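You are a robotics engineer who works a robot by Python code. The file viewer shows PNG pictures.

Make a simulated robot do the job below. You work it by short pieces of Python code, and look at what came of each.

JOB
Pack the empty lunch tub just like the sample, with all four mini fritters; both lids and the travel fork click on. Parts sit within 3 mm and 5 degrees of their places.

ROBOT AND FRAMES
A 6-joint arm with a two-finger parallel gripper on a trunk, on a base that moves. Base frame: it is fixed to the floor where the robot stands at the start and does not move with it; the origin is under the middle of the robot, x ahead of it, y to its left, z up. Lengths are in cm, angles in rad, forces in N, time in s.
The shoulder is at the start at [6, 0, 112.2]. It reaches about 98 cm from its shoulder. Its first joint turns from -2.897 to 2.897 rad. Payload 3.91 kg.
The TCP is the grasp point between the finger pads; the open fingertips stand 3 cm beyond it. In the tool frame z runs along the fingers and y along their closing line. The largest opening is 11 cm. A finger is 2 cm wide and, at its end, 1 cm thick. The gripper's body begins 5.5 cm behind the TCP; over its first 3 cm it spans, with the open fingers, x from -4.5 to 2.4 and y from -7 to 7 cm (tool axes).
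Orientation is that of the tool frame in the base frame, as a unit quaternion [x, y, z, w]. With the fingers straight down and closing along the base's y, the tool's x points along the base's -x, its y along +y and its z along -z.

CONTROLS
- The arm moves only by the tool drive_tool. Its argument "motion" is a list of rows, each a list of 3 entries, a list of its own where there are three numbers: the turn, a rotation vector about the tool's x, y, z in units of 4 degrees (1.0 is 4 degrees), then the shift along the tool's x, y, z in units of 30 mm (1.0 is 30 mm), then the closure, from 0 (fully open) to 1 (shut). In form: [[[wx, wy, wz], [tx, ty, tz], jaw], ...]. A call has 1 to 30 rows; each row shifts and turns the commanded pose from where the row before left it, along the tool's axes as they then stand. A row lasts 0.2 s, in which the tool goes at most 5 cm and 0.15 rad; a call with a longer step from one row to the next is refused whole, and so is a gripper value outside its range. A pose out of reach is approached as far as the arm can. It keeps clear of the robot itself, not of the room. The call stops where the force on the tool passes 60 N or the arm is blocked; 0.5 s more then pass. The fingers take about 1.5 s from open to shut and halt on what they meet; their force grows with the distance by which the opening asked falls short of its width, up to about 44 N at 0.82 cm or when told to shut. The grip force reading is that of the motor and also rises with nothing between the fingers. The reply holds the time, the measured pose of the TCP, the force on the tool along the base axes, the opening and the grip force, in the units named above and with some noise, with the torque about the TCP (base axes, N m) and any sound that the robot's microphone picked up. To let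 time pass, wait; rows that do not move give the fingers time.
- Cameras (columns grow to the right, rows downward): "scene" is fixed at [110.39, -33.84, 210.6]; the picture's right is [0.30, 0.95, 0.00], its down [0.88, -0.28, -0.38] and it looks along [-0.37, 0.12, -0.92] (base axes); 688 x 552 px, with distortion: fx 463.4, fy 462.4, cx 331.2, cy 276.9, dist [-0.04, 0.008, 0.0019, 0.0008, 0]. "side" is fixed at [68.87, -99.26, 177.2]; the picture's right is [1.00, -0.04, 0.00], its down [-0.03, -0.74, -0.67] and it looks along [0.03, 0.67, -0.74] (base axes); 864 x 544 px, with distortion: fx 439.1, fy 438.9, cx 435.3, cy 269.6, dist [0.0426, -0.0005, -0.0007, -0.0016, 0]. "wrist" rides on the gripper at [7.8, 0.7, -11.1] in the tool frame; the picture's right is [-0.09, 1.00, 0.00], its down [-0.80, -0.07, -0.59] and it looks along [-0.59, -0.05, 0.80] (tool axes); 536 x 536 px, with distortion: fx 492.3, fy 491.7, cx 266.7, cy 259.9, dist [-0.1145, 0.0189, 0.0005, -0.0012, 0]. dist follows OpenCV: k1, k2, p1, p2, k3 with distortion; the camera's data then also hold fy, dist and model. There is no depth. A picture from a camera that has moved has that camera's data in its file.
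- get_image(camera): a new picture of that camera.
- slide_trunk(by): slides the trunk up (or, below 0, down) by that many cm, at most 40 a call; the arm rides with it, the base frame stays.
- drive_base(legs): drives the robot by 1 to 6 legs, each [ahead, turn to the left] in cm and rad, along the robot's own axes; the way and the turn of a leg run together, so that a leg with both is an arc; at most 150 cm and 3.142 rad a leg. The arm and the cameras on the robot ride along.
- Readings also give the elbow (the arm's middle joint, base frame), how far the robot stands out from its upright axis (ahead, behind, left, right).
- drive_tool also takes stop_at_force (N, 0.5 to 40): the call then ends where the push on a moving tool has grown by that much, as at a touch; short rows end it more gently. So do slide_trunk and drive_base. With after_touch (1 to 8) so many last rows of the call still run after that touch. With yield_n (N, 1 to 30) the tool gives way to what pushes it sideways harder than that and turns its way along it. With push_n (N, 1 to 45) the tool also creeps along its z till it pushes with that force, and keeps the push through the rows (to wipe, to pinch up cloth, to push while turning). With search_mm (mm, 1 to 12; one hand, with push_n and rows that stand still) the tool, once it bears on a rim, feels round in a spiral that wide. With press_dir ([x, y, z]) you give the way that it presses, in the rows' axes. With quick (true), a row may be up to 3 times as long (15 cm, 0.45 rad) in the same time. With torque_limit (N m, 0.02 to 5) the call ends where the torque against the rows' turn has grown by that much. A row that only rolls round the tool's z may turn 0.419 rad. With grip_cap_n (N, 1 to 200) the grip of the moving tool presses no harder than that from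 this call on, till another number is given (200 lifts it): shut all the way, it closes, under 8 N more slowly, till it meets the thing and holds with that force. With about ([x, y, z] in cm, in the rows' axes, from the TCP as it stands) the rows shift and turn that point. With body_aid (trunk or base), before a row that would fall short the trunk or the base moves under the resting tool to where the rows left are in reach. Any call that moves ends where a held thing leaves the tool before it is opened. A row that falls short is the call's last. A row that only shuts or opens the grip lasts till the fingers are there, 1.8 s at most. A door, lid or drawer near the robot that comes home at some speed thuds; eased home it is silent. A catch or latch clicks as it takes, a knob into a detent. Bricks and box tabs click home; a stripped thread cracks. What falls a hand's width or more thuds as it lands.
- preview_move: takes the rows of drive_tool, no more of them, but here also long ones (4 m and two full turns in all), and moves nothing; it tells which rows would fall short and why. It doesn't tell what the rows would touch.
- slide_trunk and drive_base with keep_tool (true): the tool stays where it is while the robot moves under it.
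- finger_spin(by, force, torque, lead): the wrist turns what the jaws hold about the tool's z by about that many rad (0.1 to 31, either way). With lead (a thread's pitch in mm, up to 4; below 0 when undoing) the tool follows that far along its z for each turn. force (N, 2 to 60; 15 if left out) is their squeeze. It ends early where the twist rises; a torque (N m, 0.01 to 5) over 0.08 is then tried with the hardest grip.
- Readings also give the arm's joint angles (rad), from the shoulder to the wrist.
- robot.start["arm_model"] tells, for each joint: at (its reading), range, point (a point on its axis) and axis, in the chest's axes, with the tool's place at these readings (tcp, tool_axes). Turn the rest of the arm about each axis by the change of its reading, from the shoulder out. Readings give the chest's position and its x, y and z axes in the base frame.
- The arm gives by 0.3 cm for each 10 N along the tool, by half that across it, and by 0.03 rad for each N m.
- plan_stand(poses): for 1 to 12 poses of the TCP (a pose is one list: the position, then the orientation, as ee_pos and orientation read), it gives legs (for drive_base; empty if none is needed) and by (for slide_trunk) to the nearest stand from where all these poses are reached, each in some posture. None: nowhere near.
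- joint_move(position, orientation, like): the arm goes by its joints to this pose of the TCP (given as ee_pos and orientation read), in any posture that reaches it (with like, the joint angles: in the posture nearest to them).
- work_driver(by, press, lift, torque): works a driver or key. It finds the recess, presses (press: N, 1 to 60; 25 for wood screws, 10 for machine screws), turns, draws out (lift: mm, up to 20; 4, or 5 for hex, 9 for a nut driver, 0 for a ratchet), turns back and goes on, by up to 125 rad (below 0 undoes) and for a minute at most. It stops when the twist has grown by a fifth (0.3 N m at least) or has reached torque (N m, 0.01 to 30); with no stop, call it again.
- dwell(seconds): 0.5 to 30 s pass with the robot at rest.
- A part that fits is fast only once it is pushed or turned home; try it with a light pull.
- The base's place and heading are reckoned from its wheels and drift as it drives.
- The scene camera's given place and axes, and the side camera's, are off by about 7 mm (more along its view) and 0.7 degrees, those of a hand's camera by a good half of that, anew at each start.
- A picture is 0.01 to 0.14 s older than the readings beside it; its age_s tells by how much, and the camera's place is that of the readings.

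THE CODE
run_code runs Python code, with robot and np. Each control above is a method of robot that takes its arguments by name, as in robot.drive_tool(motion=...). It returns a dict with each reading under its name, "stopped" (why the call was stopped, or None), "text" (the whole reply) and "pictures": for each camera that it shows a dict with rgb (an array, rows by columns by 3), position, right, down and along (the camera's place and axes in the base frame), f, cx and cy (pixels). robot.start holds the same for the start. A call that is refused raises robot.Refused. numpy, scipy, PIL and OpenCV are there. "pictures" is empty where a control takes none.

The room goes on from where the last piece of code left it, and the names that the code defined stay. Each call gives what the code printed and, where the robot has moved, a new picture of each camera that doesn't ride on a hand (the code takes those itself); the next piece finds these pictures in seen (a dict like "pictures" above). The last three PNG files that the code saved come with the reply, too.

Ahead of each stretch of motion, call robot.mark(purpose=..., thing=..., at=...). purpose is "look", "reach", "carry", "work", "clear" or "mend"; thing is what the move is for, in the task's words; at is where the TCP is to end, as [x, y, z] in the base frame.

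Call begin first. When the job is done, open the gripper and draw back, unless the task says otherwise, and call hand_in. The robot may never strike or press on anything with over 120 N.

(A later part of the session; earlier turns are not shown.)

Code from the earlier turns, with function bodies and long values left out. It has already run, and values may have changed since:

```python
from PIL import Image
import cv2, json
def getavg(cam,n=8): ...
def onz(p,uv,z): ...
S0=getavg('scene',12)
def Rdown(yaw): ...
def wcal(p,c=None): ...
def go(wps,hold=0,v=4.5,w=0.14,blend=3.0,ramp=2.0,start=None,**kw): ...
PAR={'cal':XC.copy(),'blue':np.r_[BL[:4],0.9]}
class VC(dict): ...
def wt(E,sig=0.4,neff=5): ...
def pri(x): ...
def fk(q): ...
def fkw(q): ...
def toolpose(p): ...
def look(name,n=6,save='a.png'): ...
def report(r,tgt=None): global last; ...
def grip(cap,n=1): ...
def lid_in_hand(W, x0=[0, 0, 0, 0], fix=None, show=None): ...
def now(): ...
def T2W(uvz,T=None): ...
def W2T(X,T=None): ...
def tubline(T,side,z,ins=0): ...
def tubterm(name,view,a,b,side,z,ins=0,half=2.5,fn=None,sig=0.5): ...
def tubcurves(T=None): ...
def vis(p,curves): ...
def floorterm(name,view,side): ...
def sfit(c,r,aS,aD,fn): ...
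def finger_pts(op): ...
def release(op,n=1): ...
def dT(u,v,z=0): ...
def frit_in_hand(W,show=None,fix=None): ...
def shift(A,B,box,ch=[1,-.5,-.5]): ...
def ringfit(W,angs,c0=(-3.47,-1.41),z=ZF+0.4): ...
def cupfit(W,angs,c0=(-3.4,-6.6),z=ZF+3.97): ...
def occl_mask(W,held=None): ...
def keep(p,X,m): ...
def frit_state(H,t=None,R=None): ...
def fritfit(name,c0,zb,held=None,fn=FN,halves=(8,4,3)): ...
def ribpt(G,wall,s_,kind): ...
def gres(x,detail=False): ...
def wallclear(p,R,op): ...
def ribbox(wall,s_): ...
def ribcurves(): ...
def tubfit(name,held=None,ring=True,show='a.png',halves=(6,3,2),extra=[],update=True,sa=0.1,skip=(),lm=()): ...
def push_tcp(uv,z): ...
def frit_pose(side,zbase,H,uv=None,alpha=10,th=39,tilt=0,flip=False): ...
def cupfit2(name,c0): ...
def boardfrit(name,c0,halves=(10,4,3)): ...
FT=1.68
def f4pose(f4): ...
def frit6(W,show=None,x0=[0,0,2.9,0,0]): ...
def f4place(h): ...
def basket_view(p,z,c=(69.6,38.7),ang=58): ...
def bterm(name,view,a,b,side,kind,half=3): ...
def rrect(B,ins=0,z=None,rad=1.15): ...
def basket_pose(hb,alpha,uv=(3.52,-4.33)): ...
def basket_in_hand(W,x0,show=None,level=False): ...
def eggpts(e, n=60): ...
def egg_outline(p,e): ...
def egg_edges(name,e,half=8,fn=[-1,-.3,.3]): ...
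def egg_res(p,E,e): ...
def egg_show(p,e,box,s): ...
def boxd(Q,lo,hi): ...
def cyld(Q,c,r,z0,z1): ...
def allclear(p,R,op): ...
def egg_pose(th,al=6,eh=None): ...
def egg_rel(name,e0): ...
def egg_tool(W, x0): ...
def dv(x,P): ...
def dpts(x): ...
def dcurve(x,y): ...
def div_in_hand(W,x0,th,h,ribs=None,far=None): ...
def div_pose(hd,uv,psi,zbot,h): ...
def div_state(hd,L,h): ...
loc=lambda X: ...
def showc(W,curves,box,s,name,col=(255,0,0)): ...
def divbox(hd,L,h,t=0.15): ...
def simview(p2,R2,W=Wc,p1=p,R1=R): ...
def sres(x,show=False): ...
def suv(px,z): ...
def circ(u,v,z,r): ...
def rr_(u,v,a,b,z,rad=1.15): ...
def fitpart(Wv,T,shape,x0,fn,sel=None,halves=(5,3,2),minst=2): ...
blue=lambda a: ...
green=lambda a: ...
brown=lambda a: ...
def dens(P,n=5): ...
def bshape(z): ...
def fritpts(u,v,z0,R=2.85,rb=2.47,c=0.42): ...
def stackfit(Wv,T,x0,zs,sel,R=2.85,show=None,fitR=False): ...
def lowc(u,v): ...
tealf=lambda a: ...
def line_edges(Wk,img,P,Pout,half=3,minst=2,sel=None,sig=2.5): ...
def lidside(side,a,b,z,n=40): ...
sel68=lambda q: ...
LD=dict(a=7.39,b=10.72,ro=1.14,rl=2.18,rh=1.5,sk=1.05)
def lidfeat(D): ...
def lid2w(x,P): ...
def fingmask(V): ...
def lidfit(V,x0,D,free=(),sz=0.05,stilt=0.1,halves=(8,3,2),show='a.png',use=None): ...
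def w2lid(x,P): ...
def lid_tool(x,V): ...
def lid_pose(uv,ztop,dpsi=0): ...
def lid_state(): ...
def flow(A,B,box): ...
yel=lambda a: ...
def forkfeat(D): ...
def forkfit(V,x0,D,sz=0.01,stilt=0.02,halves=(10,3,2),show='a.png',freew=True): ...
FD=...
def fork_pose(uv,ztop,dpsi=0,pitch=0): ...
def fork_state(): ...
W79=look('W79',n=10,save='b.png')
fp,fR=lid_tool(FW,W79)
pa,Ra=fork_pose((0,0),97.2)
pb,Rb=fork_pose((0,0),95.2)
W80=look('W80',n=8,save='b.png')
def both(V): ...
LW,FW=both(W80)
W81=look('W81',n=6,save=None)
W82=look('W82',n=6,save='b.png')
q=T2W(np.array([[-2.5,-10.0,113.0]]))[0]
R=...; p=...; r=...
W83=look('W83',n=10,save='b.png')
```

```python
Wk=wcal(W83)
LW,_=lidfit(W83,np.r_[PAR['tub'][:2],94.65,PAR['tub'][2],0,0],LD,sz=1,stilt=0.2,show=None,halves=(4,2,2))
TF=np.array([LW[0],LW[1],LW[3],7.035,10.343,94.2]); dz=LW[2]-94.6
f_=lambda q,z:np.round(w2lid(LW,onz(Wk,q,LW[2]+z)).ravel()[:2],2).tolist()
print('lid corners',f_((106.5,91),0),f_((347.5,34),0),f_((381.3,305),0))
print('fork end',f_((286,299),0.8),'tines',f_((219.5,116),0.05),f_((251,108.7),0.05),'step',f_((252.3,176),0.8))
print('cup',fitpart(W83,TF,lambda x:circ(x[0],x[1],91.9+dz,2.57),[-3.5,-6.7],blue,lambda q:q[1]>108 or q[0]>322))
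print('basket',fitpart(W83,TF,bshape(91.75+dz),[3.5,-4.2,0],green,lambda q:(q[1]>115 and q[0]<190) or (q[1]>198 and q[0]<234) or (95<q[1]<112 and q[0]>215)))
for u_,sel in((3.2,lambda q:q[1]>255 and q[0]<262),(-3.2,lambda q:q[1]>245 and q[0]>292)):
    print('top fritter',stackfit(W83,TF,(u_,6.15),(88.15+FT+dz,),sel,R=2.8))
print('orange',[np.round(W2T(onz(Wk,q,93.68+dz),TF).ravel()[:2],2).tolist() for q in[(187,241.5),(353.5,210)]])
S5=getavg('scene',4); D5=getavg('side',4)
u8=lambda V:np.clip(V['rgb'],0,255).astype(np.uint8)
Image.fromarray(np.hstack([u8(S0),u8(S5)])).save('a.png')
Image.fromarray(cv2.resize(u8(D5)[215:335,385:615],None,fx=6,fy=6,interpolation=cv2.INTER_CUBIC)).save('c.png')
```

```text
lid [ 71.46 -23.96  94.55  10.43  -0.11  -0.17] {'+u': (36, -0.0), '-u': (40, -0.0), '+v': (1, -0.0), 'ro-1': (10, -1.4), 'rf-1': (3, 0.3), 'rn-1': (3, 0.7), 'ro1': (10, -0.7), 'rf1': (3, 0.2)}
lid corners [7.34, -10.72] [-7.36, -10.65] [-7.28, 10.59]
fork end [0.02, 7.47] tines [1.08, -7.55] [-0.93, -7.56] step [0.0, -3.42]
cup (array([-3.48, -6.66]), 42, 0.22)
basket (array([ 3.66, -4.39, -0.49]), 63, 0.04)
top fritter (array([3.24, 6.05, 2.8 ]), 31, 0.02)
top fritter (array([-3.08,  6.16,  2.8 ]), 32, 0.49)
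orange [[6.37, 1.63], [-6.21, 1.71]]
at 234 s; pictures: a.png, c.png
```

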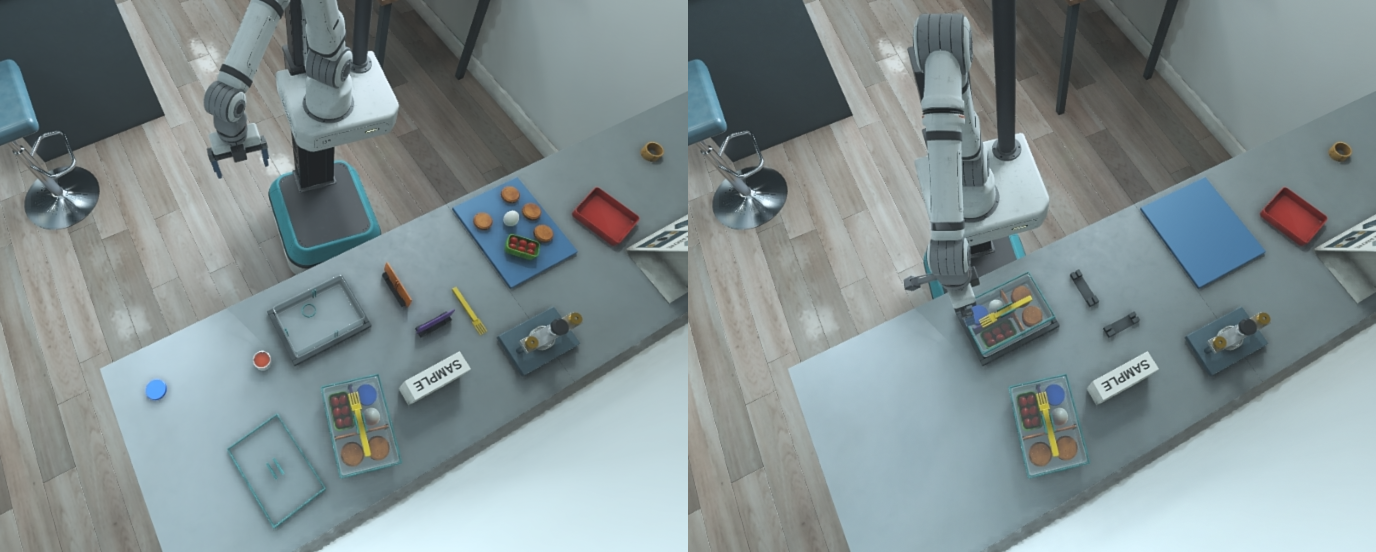

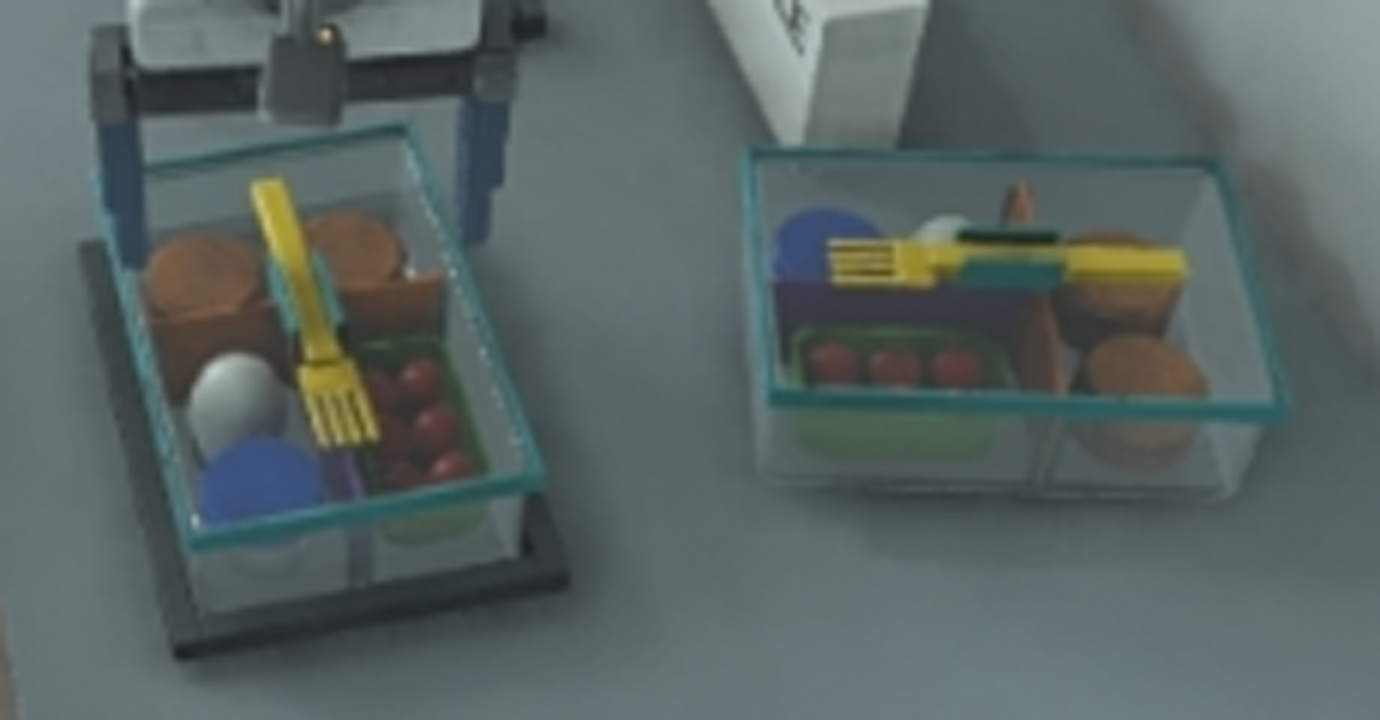

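Request:
hand_in()

```text
Handed in.
```

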